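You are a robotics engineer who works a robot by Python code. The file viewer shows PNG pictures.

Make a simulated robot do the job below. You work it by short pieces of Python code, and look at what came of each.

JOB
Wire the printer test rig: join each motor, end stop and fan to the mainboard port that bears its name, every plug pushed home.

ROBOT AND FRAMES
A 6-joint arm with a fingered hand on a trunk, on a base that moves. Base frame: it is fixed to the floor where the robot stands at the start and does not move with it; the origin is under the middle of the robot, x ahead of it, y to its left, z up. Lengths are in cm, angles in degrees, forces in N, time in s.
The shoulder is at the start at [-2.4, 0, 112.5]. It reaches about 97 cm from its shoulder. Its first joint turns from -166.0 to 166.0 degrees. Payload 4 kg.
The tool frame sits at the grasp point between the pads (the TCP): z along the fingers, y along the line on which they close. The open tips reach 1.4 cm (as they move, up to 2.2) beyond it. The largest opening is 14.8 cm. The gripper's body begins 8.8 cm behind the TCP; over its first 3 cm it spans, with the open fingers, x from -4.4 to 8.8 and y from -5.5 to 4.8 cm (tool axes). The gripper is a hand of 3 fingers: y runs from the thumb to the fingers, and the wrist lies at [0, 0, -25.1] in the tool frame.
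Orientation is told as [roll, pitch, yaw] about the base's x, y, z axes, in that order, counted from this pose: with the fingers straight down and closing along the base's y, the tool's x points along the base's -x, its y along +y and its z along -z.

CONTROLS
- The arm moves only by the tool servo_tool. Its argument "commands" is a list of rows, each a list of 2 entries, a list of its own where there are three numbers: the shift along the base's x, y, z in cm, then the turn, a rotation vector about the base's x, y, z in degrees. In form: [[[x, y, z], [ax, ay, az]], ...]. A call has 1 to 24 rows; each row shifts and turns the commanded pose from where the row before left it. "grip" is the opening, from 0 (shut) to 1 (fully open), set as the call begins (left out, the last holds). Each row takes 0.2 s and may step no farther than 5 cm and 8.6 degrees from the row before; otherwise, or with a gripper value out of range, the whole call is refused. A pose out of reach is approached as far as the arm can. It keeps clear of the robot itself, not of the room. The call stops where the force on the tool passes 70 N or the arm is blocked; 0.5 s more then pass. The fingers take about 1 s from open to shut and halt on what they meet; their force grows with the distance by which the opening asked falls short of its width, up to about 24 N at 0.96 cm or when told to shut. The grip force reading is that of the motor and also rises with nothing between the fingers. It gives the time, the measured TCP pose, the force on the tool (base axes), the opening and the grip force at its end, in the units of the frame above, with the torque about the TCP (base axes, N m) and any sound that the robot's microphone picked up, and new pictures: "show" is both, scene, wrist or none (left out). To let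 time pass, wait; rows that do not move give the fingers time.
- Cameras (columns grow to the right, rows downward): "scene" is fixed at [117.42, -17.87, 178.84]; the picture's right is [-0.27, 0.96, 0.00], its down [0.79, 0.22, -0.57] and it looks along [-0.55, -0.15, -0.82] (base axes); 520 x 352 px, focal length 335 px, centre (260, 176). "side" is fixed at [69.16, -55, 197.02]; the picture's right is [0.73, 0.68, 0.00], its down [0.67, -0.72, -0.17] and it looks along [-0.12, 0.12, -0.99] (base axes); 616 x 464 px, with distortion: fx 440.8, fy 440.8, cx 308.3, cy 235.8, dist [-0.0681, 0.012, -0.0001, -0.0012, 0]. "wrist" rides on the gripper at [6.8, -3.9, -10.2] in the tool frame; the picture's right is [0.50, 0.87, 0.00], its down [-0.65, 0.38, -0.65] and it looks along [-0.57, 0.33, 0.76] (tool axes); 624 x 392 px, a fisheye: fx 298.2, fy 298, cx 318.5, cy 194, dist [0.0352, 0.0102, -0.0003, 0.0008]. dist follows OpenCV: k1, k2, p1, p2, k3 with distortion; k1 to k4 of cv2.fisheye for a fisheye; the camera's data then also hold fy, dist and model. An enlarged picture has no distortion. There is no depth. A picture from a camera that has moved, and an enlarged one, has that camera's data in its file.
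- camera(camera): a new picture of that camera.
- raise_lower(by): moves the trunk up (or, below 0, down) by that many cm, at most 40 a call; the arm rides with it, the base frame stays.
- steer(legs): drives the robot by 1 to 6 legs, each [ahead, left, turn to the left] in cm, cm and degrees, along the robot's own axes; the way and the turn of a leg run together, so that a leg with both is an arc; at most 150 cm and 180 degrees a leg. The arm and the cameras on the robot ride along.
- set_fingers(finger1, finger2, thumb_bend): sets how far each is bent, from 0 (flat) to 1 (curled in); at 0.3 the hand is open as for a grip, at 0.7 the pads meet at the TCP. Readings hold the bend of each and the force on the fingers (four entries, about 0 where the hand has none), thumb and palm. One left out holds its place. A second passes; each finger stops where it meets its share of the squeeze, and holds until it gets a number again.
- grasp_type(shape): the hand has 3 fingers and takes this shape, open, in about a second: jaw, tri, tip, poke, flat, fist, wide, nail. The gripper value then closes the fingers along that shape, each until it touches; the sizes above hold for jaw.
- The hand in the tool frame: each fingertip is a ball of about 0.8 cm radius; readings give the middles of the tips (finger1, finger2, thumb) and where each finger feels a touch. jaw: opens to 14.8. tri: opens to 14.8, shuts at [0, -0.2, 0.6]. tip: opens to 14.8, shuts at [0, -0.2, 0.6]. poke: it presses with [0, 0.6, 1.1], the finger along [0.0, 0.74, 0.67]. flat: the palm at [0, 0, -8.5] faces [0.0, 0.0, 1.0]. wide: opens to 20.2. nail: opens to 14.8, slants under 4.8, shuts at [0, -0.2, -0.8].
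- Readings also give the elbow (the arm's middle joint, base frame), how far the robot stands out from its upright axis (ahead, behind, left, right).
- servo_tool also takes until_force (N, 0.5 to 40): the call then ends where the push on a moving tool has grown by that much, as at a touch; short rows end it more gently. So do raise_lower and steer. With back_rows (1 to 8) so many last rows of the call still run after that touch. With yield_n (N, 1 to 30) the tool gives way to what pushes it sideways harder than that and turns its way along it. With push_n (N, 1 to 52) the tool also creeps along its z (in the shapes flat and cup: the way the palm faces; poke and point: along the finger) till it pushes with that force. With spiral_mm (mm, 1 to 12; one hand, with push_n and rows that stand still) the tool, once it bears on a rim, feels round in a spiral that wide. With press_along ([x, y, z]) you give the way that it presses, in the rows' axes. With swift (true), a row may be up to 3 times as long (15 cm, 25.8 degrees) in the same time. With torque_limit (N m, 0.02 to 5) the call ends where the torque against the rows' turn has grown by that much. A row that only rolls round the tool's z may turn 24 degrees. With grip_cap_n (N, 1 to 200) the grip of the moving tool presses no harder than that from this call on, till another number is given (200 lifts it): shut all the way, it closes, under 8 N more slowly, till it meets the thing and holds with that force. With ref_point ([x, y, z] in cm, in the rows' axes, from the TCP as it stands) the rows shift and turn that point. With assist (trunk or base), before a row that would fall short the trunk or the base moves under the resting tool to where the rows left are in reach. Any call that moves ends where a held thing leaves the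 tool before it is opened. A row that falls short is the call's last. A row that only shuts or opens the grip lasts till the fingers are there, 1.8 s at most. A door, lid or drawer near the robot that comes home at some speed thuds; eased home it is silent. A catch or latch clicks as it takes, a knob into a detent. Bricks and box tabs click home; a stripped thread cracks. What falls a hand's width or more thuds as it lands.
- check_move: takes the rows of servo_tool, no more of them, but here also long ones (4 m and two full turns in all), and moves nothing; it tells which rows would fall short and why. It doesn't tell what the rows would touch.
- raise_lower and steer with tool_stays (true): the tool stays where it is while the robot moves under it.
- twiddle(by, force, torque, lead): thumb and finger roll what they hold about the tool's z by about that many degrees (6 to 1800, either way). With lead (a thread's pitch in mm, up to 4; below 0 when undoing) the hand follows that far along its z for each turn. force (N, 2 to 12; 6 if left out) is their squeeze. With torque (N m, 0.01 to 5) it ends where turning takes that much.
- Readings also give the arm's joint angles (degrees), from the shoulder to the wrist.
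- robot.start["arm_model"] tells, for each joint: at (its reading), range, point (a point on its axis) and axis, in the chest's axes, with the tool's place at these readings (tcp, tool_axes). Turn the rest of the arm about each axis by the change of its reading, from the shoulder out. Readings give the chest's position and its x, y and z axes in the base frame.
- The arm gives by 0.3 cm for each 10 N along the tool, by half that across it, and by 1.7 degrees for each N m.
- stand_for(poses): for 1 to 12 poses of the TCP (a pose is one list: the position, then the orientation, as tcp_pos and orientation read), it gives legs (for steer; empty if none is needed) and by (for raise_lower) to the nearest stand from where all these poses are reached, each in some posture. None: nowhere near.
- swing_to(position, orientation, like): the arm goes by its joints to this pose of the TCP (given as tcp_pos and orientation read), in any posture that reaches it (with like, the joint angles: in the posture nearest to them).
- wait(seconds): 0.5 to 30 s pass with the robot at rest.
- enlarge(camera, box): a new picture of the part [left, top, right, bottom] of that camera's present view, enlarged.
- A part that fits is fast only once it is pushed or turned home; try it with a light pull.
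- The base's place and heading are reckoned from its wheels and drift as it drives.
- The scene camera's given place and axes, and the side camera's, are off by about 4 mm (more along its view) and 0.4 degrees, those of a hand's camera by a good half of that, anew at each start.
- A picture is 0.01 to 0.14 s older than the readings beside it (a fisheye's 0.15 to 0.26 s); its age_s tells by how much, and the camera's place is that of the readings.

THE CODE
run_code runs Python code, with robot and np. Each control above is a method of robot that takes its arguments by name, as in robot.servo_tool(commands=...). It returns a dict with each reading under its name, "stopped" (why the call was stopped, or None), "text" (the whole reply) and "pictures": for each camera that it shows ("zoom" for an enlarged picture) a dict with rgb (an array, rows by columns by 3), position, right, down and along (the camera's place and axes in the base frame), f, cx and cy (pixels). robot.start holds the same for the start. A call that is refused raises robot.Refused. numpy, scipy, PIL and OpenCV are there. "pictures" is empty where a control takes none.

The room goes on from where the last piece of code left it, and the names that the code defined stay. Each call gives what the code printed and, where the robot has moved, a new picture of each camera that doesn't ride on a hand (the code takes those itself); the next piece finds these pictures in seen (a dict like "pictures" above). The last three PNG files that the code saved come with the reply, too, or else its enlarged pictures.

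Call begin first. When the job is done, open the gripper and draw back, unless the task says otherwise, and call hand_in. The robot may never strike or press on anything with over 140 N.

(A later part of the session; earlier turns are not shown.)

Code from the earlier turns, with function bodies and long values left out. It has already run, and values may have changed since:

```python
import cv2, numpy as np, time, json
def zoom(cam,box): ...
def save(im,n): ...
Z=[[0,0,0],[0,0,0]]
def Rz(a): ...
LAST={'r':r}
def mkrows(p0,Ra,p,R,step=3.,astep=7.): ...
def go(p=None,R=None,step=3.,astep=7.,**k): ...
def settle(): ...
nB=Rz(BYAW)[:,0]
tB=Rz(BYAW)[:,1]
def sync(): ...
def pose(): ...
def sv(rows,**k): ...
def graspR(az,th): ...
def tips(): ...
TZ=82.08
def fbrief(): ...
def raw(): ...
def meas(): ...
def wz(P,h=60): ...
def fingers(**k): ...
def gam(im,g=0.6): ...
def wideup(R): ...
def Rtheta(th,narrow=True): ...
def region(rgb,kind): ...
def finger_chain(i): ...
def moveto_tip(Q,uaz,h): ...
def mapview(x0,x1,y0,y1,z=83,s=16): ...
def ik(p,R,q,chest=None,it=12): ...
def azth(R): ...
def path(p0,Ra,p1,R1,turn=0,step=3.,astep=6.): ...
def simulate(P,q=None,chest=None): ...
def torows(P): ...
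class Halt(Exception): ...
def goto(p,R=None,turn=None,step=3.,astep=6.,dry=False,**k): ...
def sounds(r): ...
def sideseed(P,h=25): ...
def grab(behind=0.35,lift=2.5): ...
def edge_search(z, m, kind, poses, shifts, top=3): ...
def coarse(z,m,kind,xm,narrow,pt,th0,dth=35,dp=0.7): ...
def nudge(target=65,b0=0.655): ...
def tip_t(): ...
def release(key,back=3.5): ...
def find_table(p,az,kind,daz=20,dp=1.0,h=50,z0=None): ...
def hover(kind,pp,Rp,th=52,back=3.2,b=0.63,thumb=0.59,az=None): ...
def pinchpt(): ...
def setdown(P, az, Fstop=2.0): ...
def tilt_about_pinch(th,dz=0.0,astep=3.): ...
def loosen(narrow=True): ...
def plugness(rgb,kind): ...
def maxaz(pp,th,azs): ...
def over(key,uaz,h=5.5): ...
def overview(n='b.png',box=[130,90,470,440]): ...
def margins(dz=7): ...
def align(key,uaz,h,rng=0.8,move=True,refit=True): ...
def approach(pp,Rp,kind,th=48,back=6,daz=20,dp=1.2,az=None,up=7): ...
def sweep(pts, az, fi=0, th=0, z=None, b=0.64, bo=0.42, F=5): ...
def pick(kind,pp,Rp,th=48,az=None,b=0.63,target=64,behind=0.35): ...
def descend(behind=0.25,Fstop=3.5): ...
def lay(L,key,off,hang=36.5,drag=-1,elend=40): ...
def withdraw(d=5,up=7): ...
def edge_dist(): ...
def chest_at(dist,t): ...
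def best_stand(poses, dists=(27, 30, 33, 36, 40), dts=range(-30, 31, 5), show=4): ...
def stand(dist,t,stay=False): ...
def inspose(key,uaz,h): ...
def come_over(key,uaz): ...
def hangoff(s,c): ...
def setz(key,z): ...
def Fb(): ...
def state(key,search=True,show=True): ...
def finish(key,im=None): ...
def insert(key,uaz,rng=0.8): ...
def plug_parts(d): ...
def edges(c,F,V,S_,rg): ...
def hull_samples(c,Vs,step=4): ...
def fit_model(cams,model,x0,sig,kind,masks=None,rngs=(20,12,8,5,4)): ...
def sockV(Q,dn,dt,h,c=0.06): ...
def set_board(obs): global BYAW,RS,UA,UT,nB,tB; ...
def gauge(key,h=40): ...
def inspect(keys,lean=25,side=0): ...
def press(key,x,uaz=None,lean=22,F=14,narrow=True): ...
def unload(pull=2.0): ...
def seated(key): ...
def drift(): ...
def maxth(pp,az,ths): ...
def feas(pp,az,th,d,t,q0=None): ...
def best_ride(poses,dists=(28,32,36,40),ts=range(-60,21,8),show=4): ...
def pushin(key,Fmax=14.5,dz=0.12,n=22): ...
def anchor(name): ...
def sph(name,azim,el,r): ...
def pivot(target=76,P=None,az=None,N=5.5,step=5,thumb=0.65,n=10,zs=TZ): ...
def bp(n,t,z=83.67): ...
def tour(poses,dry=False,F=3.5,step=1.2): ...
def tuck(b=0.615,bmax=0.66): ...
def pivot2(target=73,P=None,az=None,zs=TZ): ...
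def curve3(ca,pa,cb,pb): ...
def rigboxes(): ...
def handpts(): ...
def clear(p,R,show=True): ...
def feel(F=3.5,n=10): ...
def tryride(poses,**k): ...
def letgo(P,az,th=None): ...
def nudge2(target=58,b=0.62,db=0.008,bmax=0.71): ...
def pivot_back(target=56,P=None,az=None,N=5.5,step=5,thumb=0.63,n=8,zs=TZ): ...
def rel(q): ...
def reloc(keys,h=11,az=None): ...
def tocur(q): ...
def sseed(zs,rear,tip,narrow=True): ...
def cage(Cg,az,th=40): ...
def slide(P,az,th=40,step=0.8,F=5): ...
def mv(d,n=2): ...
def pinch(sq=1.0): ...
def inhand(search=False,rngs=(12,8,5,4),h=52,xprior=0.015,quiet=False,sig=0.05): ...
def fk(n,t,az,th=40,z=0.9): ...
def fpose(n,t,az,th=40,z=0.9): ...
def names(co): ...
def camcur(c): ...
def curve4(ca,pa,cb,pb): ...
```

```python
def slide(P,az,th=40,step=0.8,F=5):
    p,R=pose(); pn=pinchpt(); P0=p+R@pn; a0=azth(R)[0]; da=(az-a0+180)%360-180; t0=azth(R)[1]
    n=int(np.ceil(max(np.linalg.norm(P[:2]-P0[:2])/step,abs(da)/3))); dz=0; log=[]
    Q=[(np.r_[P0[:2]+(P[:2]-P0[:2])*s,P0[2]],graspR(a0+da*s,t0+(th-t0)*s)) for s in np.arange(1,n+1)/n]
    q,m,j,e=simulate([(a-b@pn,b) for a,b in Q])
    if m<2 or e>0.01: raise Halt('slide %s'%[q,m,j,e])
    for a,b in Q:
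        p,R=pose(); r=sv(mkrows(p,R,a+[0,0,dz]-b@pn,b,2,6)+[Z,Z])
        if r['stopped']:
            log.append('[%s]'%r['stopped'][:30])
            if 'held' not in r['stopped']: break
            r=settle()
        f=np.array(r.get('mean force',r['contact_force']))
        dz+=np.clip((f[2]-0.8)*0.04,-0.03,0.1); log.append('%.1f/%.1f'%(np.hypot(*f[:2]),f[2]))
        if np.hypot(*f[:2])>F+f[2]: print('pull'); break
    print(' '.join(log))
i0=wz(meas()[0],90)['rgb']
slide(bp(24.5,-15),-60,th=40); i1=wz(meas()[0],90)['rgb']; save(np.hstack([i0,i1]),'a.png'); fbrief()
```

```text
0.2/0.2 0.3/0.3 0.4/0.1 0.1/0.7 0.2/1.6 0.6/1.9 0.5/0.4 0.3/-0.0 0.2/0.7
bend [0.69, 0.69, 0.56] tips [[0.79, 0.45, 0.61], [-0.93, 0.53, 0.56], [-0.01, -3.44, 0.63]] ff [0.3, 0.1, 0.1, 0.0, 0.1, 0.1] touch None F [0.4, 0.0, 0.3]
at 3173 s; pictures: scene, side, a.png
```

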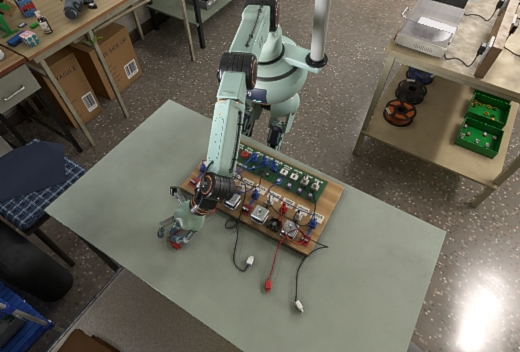

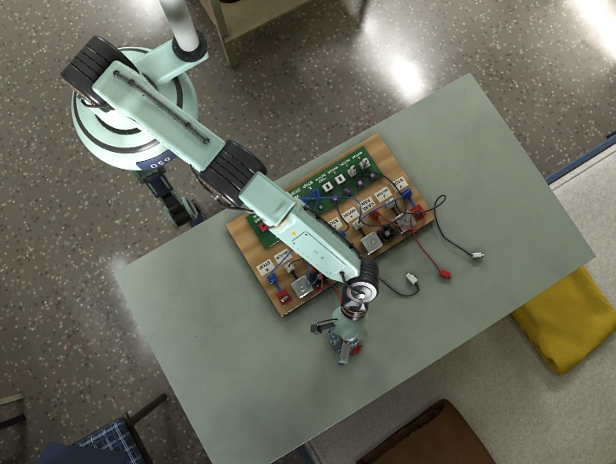

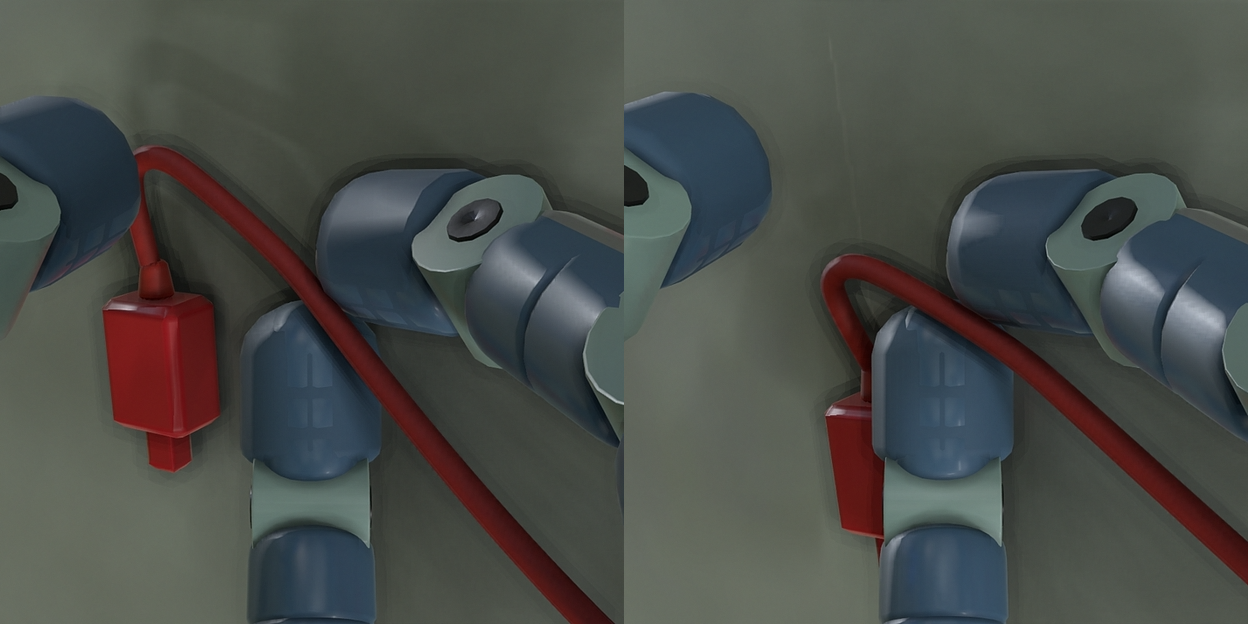

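```python
slide(bp(25.5,-21),-66,th=40); i0=wz(meas()[0],90)['rgb']; slide(bp(25.5,-26),-68,th=40,F=3); i1=wz(meas()[0],90)['rgb']; save(np.hstack([i0,i1]),'a.png'); fbrief(); save(zoom('scene',[130,150,280,290])['rgb'],'c.png')
```

```text
0.2/-0.1 0.1/1.1 0.4/1.7 [stopped in row 3: the held thi] 0.3/0.2 0.3/1.4 1.4/3.5 [stopped in row 3: the held thi] 0.3/0.5 0.2/0.5
0.3/-0.0 0.4/-0.5 0.6/0.3 0.1/0.1 0.2/-0.0 0.4/0.2 0.2/2.0
bend [0.69, 0.69, 0.56] tips [[0.92, 0.65, 0.46], [-0.8, 0.52, 0.57], [-0.01, -3.44, 0.63]] ff [1.4, 1.7, 0.1, 0.0, 0.0, 0.0] touch [[0.52, 0.95, 1.44], [-0.38, 0.9, 1.52], None] F [0.0, -0.6, 2.7]
at 3189 s; pictures: scene, side, a.png, c.png
```

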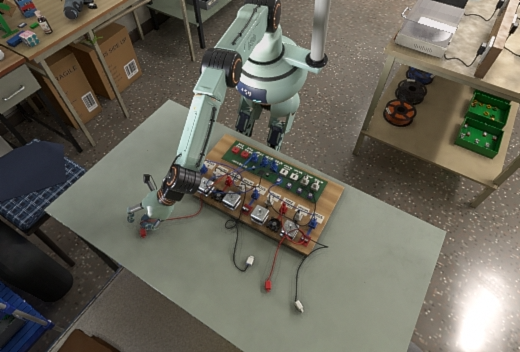

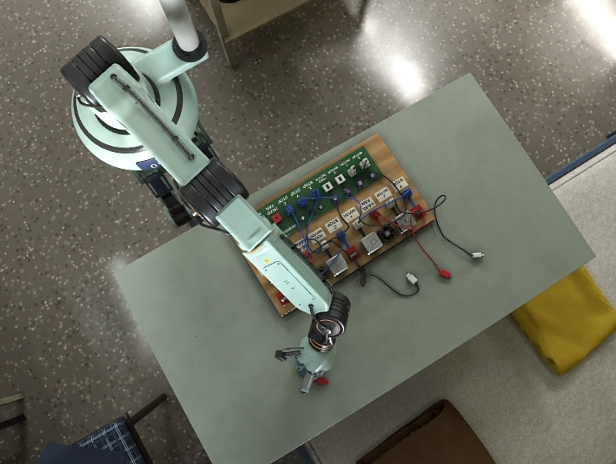

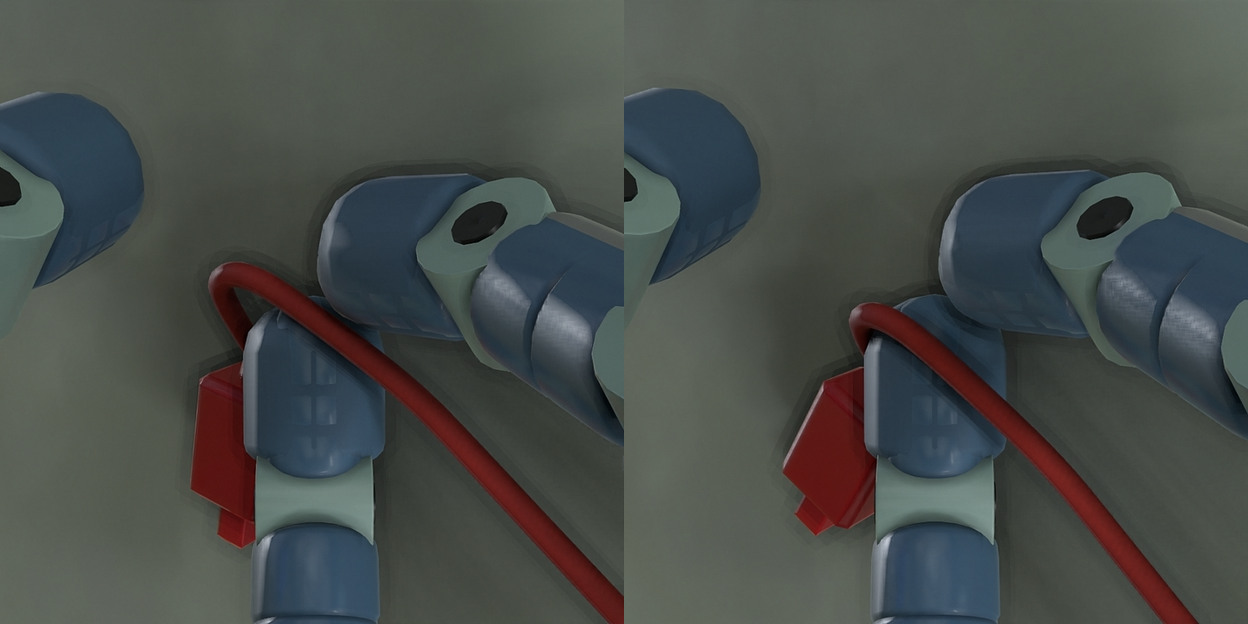

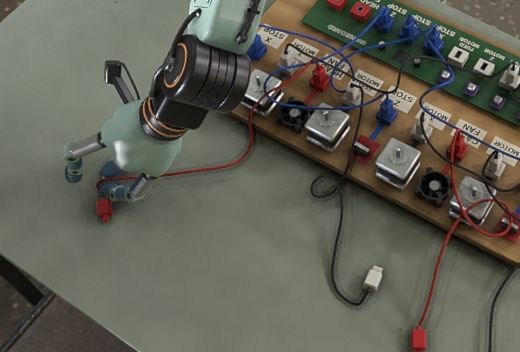

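```python
slide(bp(25.5,-29),-66,th=40,F=2.5); i0=wz(meas()[0],90)['rgb']; slide(bp(25.5,-31.5),-64,th=40,F=2.5,step=0.6); i1=wz(meas()[0],90)['rgb']; save(np.hstack([i0,i1]),'a.png'); fbrief(); save(zoom('scene',[120,150,270,290])['rgb'],'c.png')
```

```text
0.1/1.8 0.3/0.9 0.6/0.7 0.1/1.2
[stopped in row 3: the held thi] 0.3/0.2 0.5/1.6 [stopped in row 3: the held thi] 0.1/0.2 0.3/-0.3 0.0/-0.4
bend [0.69, 0.69, 0.56] tips [[0.75, 0.43, 0.61], [-0.9, 0.48, 0.63], [-0.01, -3.44, 0.63]] ff [0.0, 0.1, 0.0, 0.0, 0.0, 0.0] touch None F [0.4, 0.0, -0.1]
at 3201 s; pictures: scene, side, a.png, c.png
```

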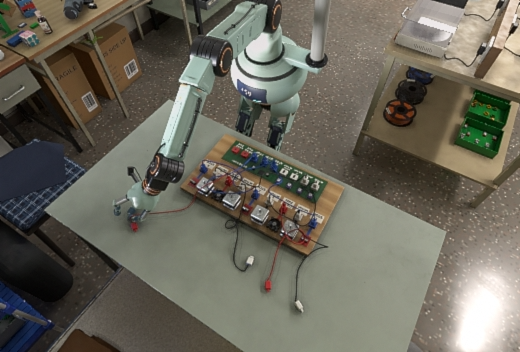

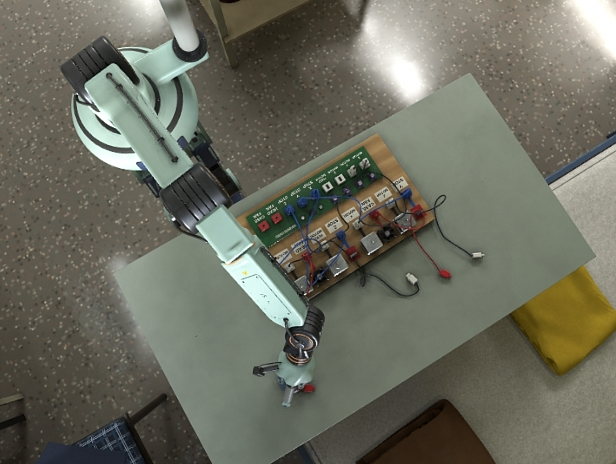

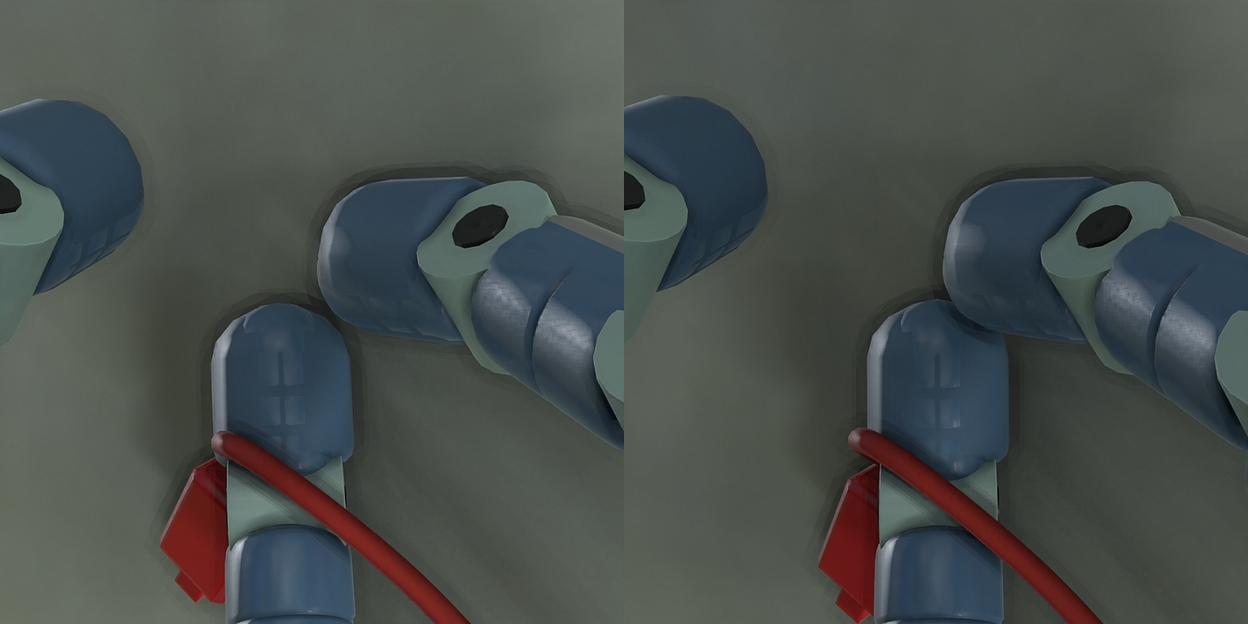

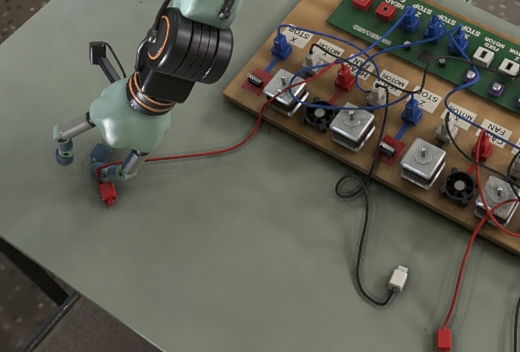

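```python
slide(bp(24.5,-28.5),-72,th=40,F=2.5,step=0.7); i0=wz(meas()[0],90)['rgb']; slide(bp(24.0,-26),-80,th=42,F=2.5,step=0.7); i1=wz(meas()[0],90)['rgb']; save(np.hstack([i0,i1]),'a.png'); fbrief(); save(zoom('scene',[110,180,200,260])['rgb'],'c.png')
```

```text
0.4/0.0 0.5/-0.1 0.3/0.3 0.3/0.0 0.4/1.6
0.5/2.9 1.0/2.9 [stopped in row 3: the held thi] 0.4/-0.0 0.2/1.2
bend [0.69, 0.69, 0.56] tips [[0.76, 0.35, 0.61], [-0.79, 0.48, 0.49], [-0.01, -3.44, 0.63]] ff [1.0, 1.5, 0.0, 0.0, 0.1, 0.0] touch [[0.41, 0.86, 1.54], [-0.51, 0.82, 1.54], None] F [0.3, 0.6, 1.6]
at 3209 s; pictures: scene, side, a.png, c.png
```

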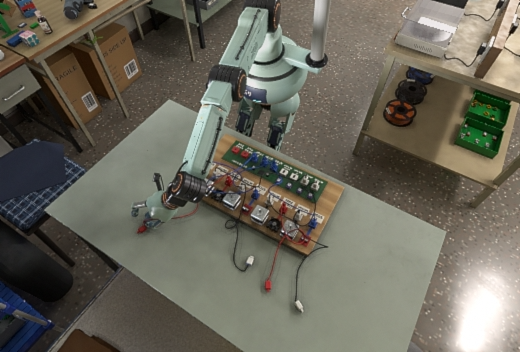

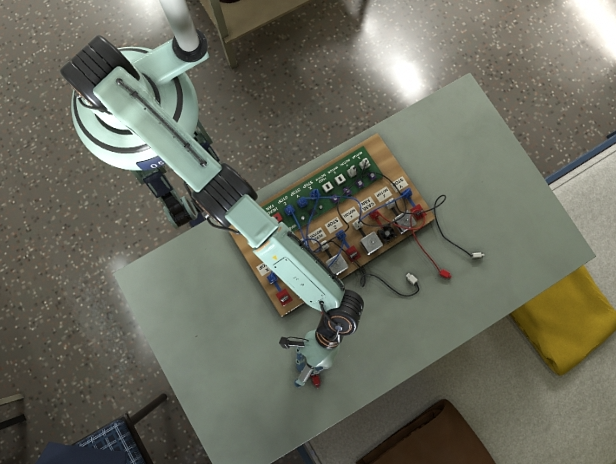

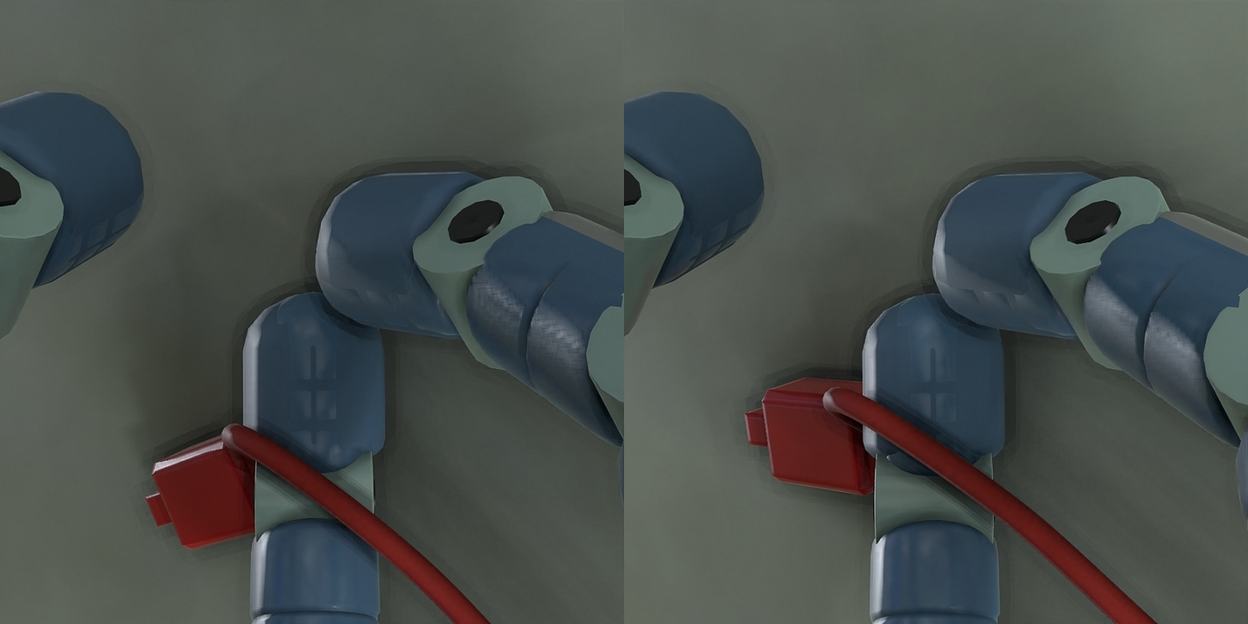

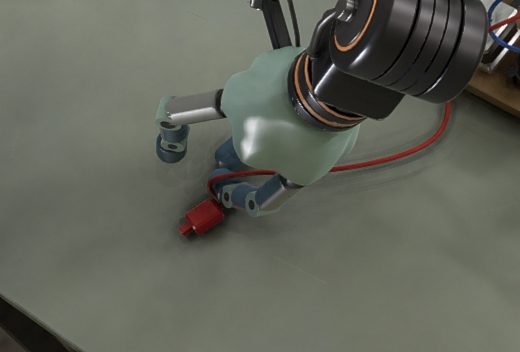

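```python
mv(np.array([0,0,0.3])); fingers(finger2=0.66); fingers(finger2=0.635); i0=wz(meas()[0],90)['rgb']; mv(np.array([0,0,0.35])); fingers(finger2=0.6); fingers(finger1=0.62,finger2=0.575);  settle(); i1=wz(meas()[0],90)['rgb']; save(np.hstack([i0,i1]),'a.png'); fbrief(); save(zoom('scene',[110,180,200,260])['rgb'],'c.png')
```

```text
!! [] stopped in row 3: the held thing left the tool; the commanded pose is now the measured one
bend [0.62, 0.58, 0.56] tips [[1.99, 1.08, 0.59], [-2.49, 1.59, 0.47], [-0.01, -3.44, 0.63]] ff [0.0, 3.8, 0.0, 0.1, 0.0, 0.1] touch [None, [-2.21, 1.96, 1.39], None] F [0.4, -1.2, 4.4]
at 3217 s; pictures: scene, side, a.png, c.png
```

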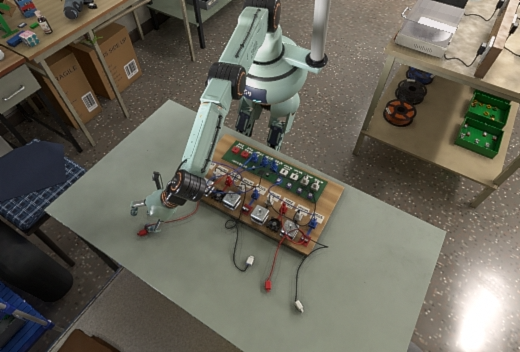

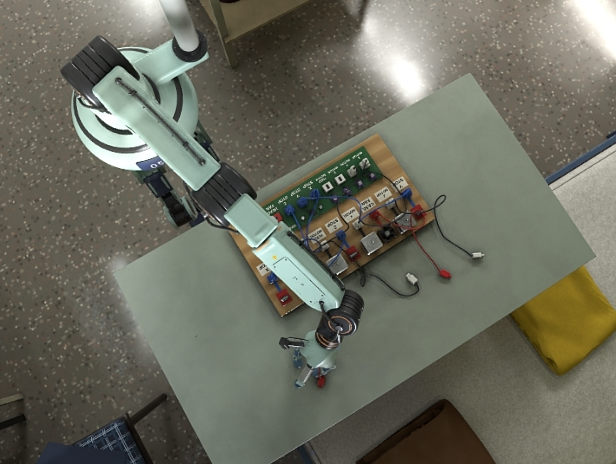

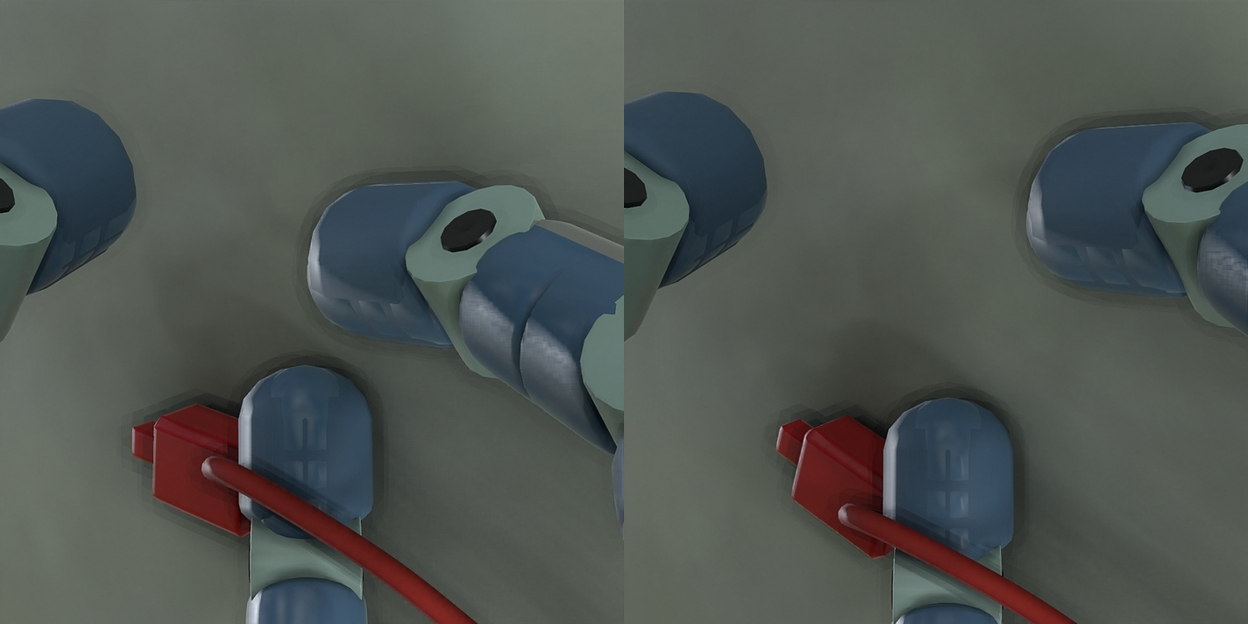

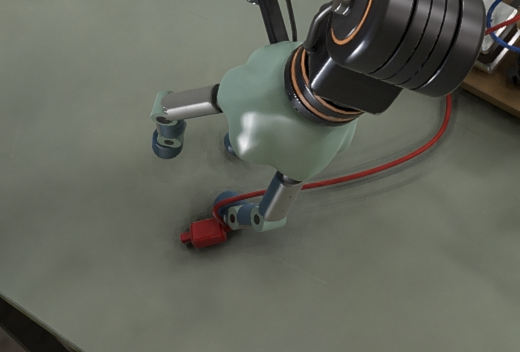

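```python
mv(np.array([0,0,0.3])); a_=Rz(-80)[:,0]; l_=Rz(-80)[:,1]
go(pose()[0]+l_*2.0-a_*1.0+[0,0,0.1],graspR(-80,36),step=0.5,astep=2); settle(); i0=wz(meas()[0]+l_*1.5,100)['rgb']
save(i0,'a.png'); fbrief(); save(zoom('scene',[110,180,200,260])['rgb'],'c.png')
```

```text
bend [0.62, 0.57, 0.56] tips [[1.99, 1.08, 0.59], [-2.86, 1.59, 0.49], [-0.01, -3.44, 0.63]] ff [0.1, 0.0, 0.0, 0.1, 0.0, 0.0] touch None F [-0.3, 0.4, -0.1]
at 3220 s; pictures: scene, side, a.png, c.png
```

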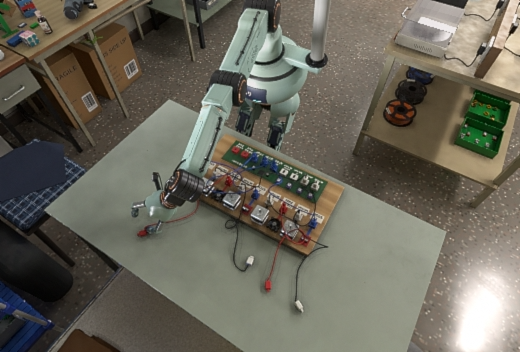

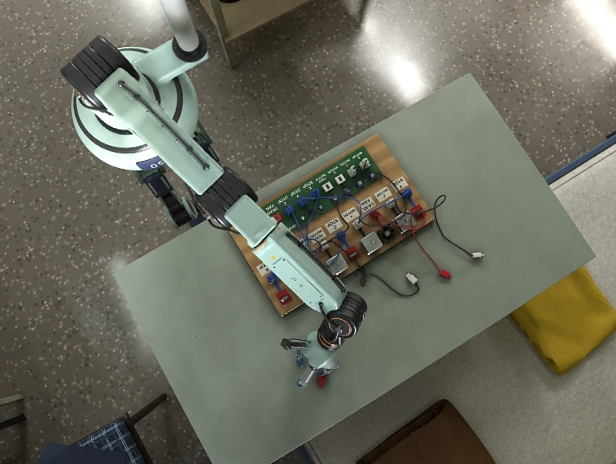

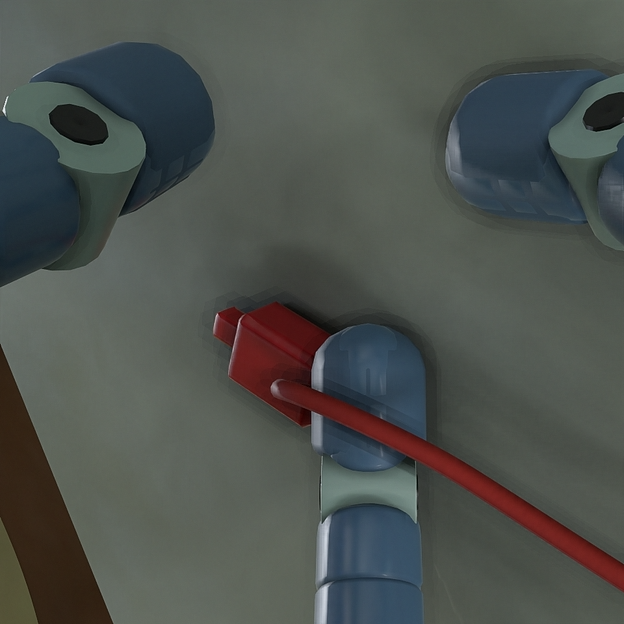

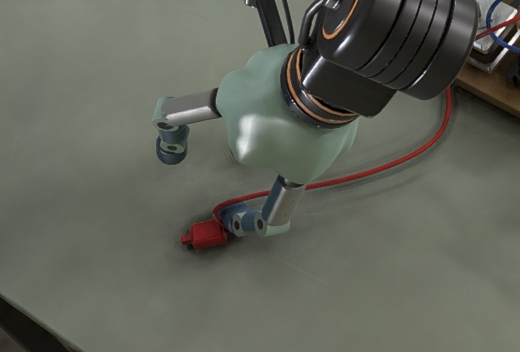

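```python
fingers(finger2=0.54); go(pose()[0]+l_*1.0-a_*0.7+[0,0,0.35],step=0.5); fingers(finger2=0.51); settle(); i0=wz(meas()[0]+l_*1.5,110)['rgb']; fbrief()
save(i0,'a.png'); save(zoom('scene',[110,180,200,260])['rgb'],'c.png')
```

```text
bend [0.62, 0.52, 0.56] tips [[1.99, 1.08, 0.59], [-3.63, 2.06, 0.6], [-0.01, -3.44, 0.63]] ff [0.1, 2.8, 0.1, 0.0, 0.0, 0.0] touch [None, [-3.41, 2.51, 1.51], None] F [-0.5, 0.8, 3.5]
at 3225 s; pictures: scene, side, a.png, c.png
```

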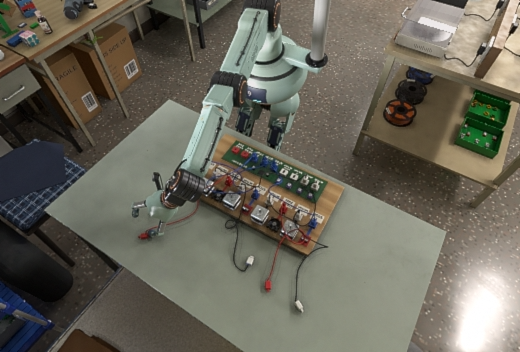

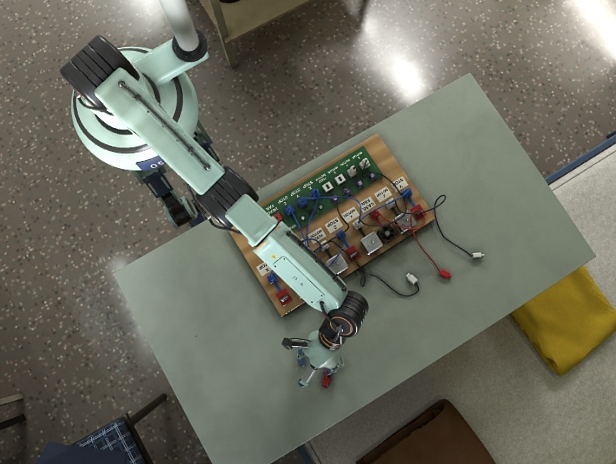

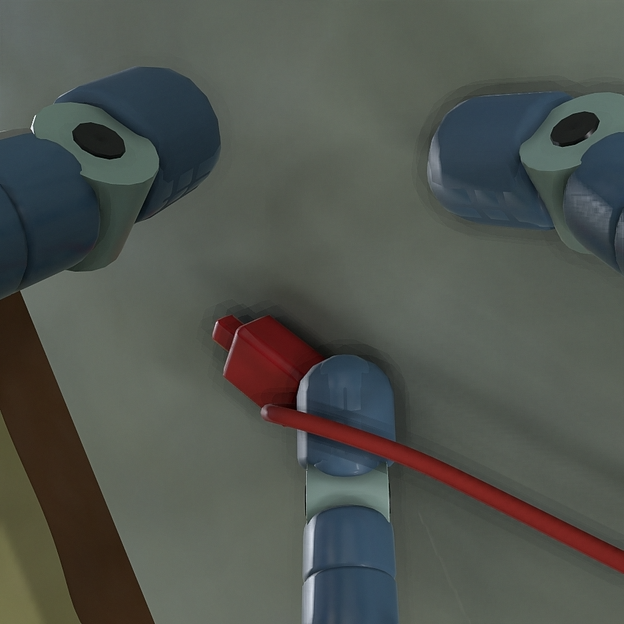

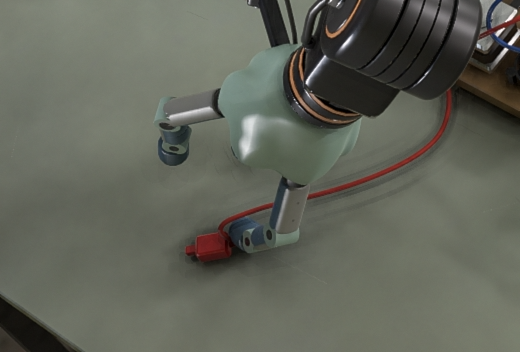

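```python
save(zoom('scene',[132,220,170,246])['rgb'],'c.png'); save(zoom('side',[305,358,350,392])['rgb'],'b.png'); save(gam(wz(tips()[1],45)['rgb'],0.8),'a.png'); print([ (rel(x),round(x[2]-TZ,2)) for x in tips()])
```

```text
[(array([ 22.1, -25.5]), np.float64(1.53)), (array([ 26.7, -22.2]), np.float64(0.93)), (array([ 25.5, -27.6]), np.float64(4.38))]
at 3225 s; pictures: c.png, b.png, a.png
```

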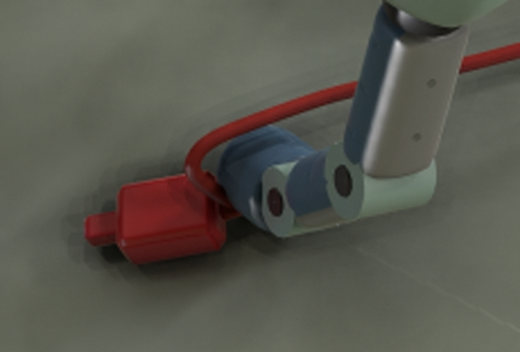

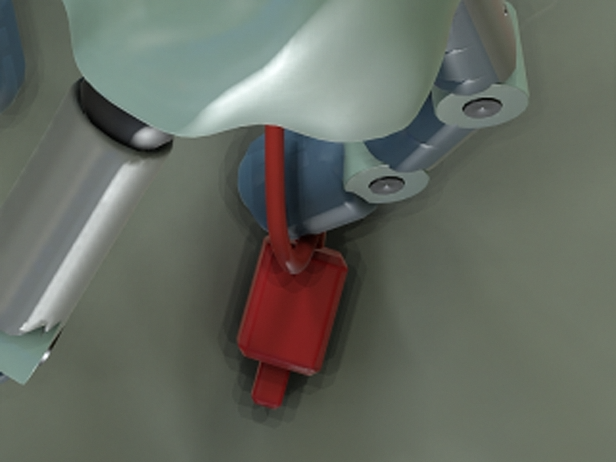

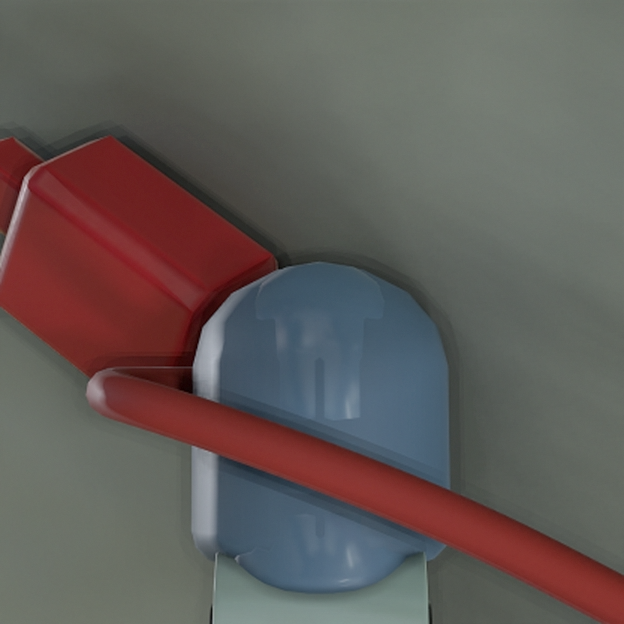

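```python
mv(np.array([0,0,0.15])); sync(); tl=np.array(LAST['r']['fingertips'][1]); p,R=pose(); Pl=p+R@tl
for az_,th_ in ((-70,22),(-60,18),(-55,14),(-50,10),(-45,8)):
    Rn=graspR(az_,th_); q,m,j,e=simulate(path(p,R,Pl-Rn@tl,Rn,0,2,4)); print(az_,th_,q.round(0),round(m),round(j),round(e,3))
```

```text
-70 22 [  -8.   76.    0.   22.  -22.   65. -113.] 2 17 0.089
-60 18 [  -6.   78.    0.   16.  -15.   67. -128.] 13 9 0.088
-55 14 [  -4.   92.    0.  -14.   -9.   83. -139.] -16 36 0.075
-50 10 [  -3.   93.    0.  -15.   -6.   86. -145.] -17 52 0.122
-45 8 [  -3.   67.    0.   38.   -4.   60. -148.] -14 50 0.154
at 3226 s; pictures: scene, side
```

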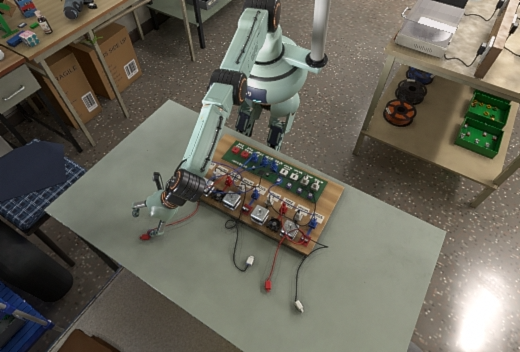

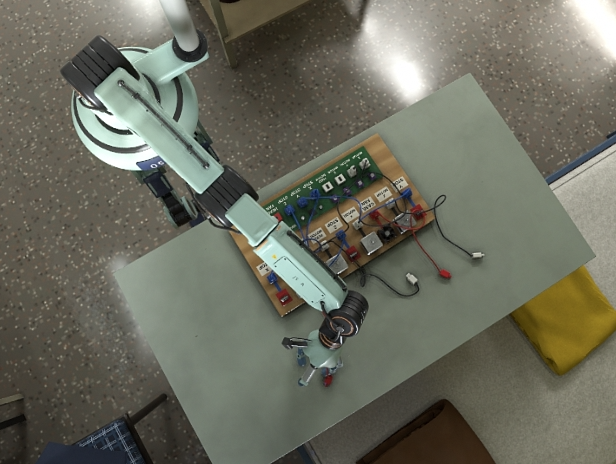

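```python
for az_,th_,dn in ((-55,30,0),(-45,28,0),(-40,25,0),(-35,25,0),(-35,28,0),(-30,28,0),(-45,22,-2),(-40,18,-3)):
    Rn=graspR(az_,th_); q,m,j,e=simulate(path(p,R,Pl+nB*dn-Rn@tl,Rn,0,2,4)); print(az_,th_,dn,q.round(0),round(m),round(j),round(e,3))
```

```text
-55 30 0 [  -8.   67.    0.   43.  -32.   45. -116.] 27 13 0.001
-45 28 0 [  -6.   67.    0.   43.  -24.   41. -132.] 26 13 0.001
-40 25 0 [  -5.   69.    0.   37.  -17.   45. -144.] 26 13 0.001
-35 25 0 [  -4.   69.    0.   37.  -14.   44. -151.] 21 14 0.001
-35 28 0 [  -5.   66.    0.   44.  -18.   37. -147.] 25 14 0.001
-30 28 0 [  -4.   66.    0.   44.  -13.   36. -155.] 17 14 0.001
-45 22 -2 [  -5.   66.    0.   43.  -17.   46. -138.] 28 15 0.001
-40 18 -3 [  -4.   67.    0.   39.  -11.   50. -148.] 24 15 0.001
at 3226 s; pictures: none, as the robot has not moved
```

```python
def about_tip(tl,P,az,th,n=8):
    p,R=pose(); P0=p+R@tl; a0,t0=azth(R); da=(az-a0+180)%360-180
    for s in np.arange(1,n+1)/n:
        Rn=graspR(a0+da*s,t0+(th-t0)*s); p,R=pose(); r=sv(mkrows(p,R,P0+(P-P0)*s-Rn@tl,Rn,1,4)+[Z])
        if r['stopped']: print(r['stopped'][:50])
    settle()
about_tip(tl,Pl-nB*1.5+tB*0.8+[0,0,0.1],-42,22); print([ (rel(x),round(x[2]-TZ,2)) for x in tips()]); fbrief()
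save(zoom('scene',[122,205,190,251])['rgb'],'c.png'); save(zoom('side',[290,340,370,400])['rgb'],'b.png'); save(gam(wz(tips()[1],80)['rgb'],0.8),'a.png')
```

```text
[(array([ 24., -27.]), np.float64(1.33)), (array([ 25.4, -21.3]), np.float64(0.98)), (array([ 28.6, -26.9]), np.float64(2.98))]
bend [0.62, 0.5, 0.56] tips [[1.99, 1.08, 0.59], [-3.89, 2.17, 0.54], [-0.01, -3.44, 0.63]] ff [0.0, 1.1, 0.0, 0.1, 0.0, 0.0] touch [None, [-3.7, 2.72, 1.62], None] F [-0.3, 0.3, 0.3]
at 3237 s; pictures: scene, side, c.png, b.png, a.png
```

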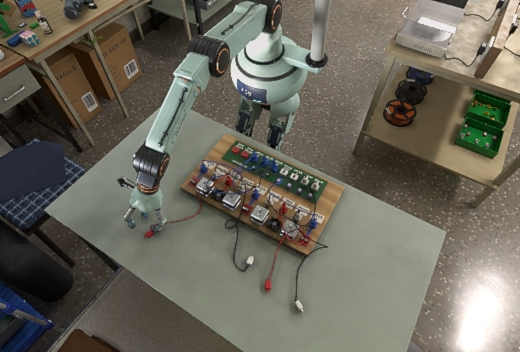

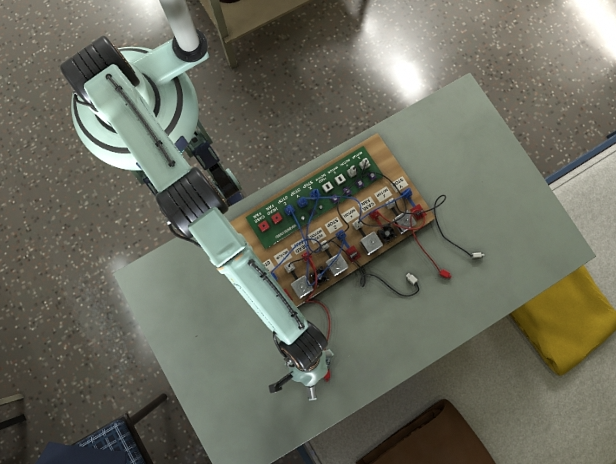

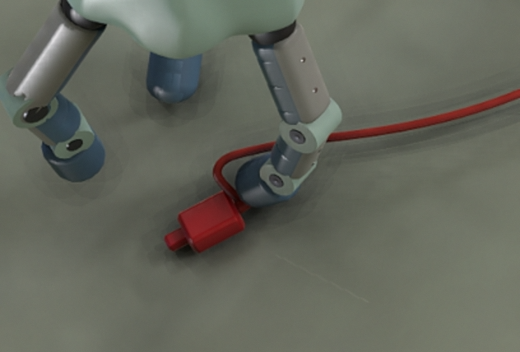

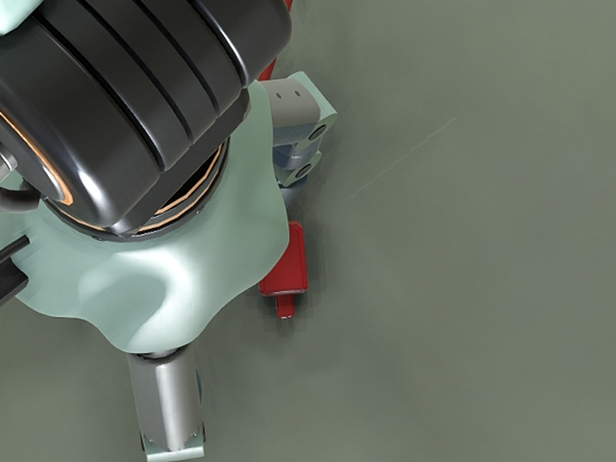

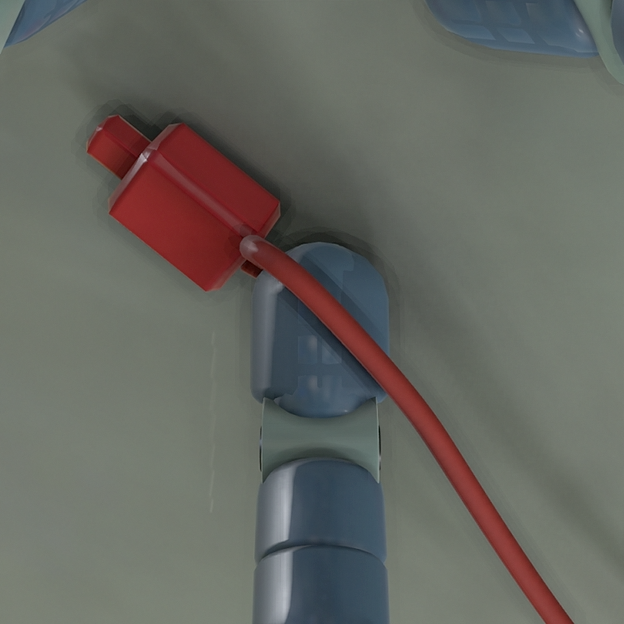

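```python
l_=Rz(-42)[:,1]; a_=Rz(-42)[:,0]
r=go(pose()[0]+l_*1.2-a_*0.5+[0,0,0.6],step=0.5); r=go(pose()[0]+l_*0.8+[0,0,1.5],step=0.6); settle(); i0=gam(wz(bp(27.5,-22.5,TZ),80)['rgb'],0.8)
save(zoom('scene',[122,205,190,251])['rgb'],'c.png'); save(i0,'a.png'); print([ (rel(x),round(x[2]-TZ,2)) for x in tips()])
```

```text
[(array([ 24.2, -25.1]), np.float64(3.41)), (array([ 25.6, -19.6]), np.float64(3.02)), (array([ 28.9, -25. ]), np.float64(5.06))]
at 3240 s; pictures: scene, side, c.png, a.png
```

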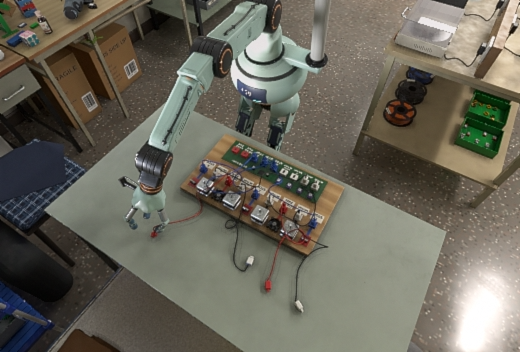

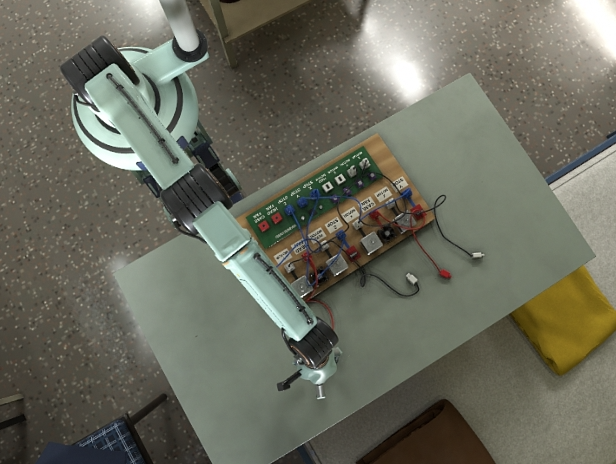

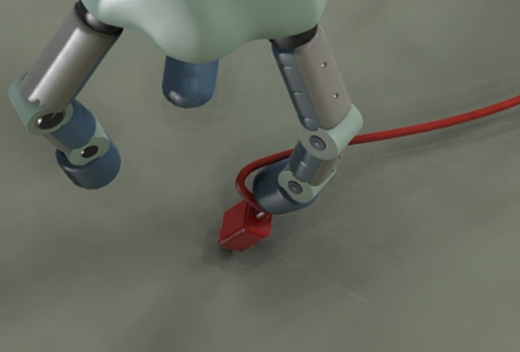

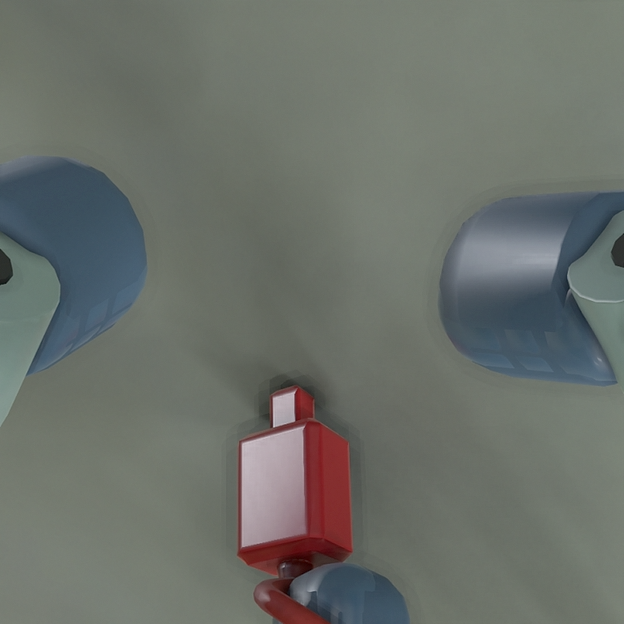

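```python
r=go(pose()[0]+tB*1.2+[0,0,-1.9],step=0.5); settle(); print([ (rel(x),round(x[2]-TZ,2)) for x in tips()])
ims=[]
for k in range(2):
    r=go(pose()[0]+tB*2.0-nB*0.6,step=0.6); settle(); ims.append(gam(wz(tips()[1],70)['rgb'],0.8))
save(np.hstack(ims),'a.png'); save(zoom('scene',[132,200,200,246])['rgb'],'c.png'); print([ (rel(x),round(x[2]-TZ,2)) for x in tips()])
```

```text
[(array([ 24.1, -23.9]), np.float64(1.37)), (array([ 25.5, -18.4]), np.float64(0.98)), (array([ 28.8, -23.8]), np.float64(3.02))]
[(array([ 23. , -19.9]), np.float64(1.37)), (array([ 24.4, -14.4]), np.float64(0.99)), (array([ 27.7, -19.8]), np.float64(3.02))]
at 3245 s; pictures: scene, side, a.png, c.png
```

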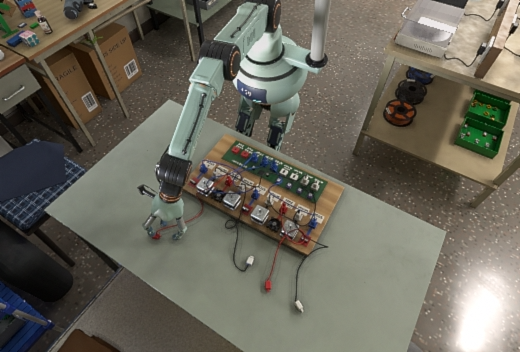

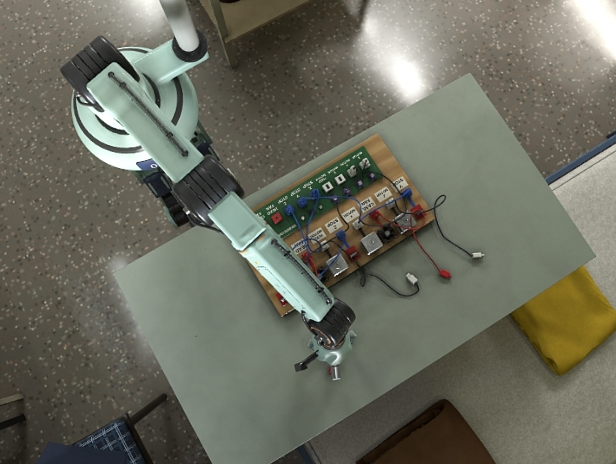

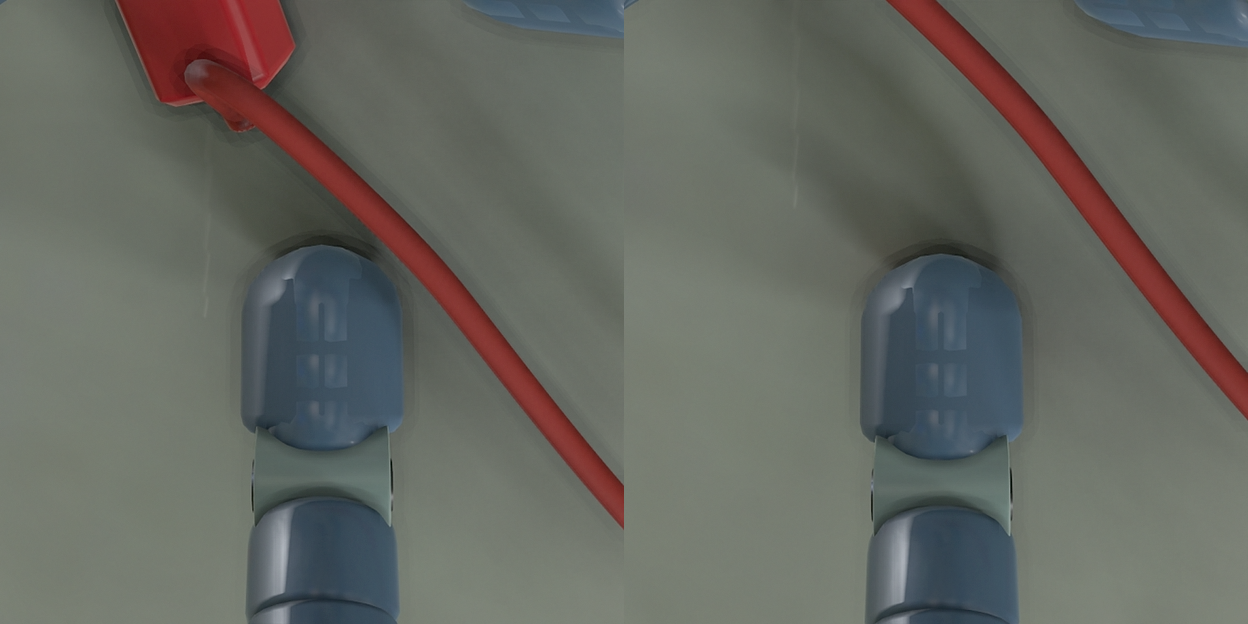

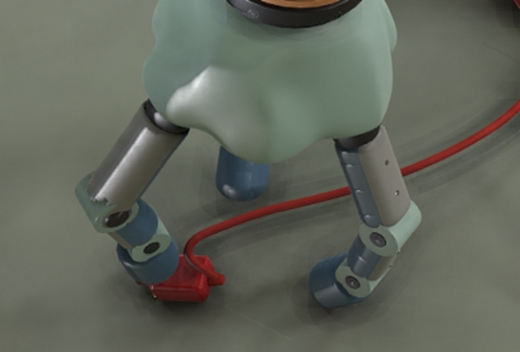

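```python
r=go(pose()[0]+[0,0,5],step=1.0); fingers(finger1=0.59,finger2=0.59,thumb_bend=0.575); goto(*fpose(24,-16,-60,40,8),until_force=3); settle()
z1=wz(bp(26,-20,TZ+0.6),80); save(gam(z1['rgb'],0.8),'a.png'); save(zoom('scene',[132,200,200,246])['rgb'],'c.png')
```

```text
at 3249 s; pictures: scene, side, a.png, c.png
```

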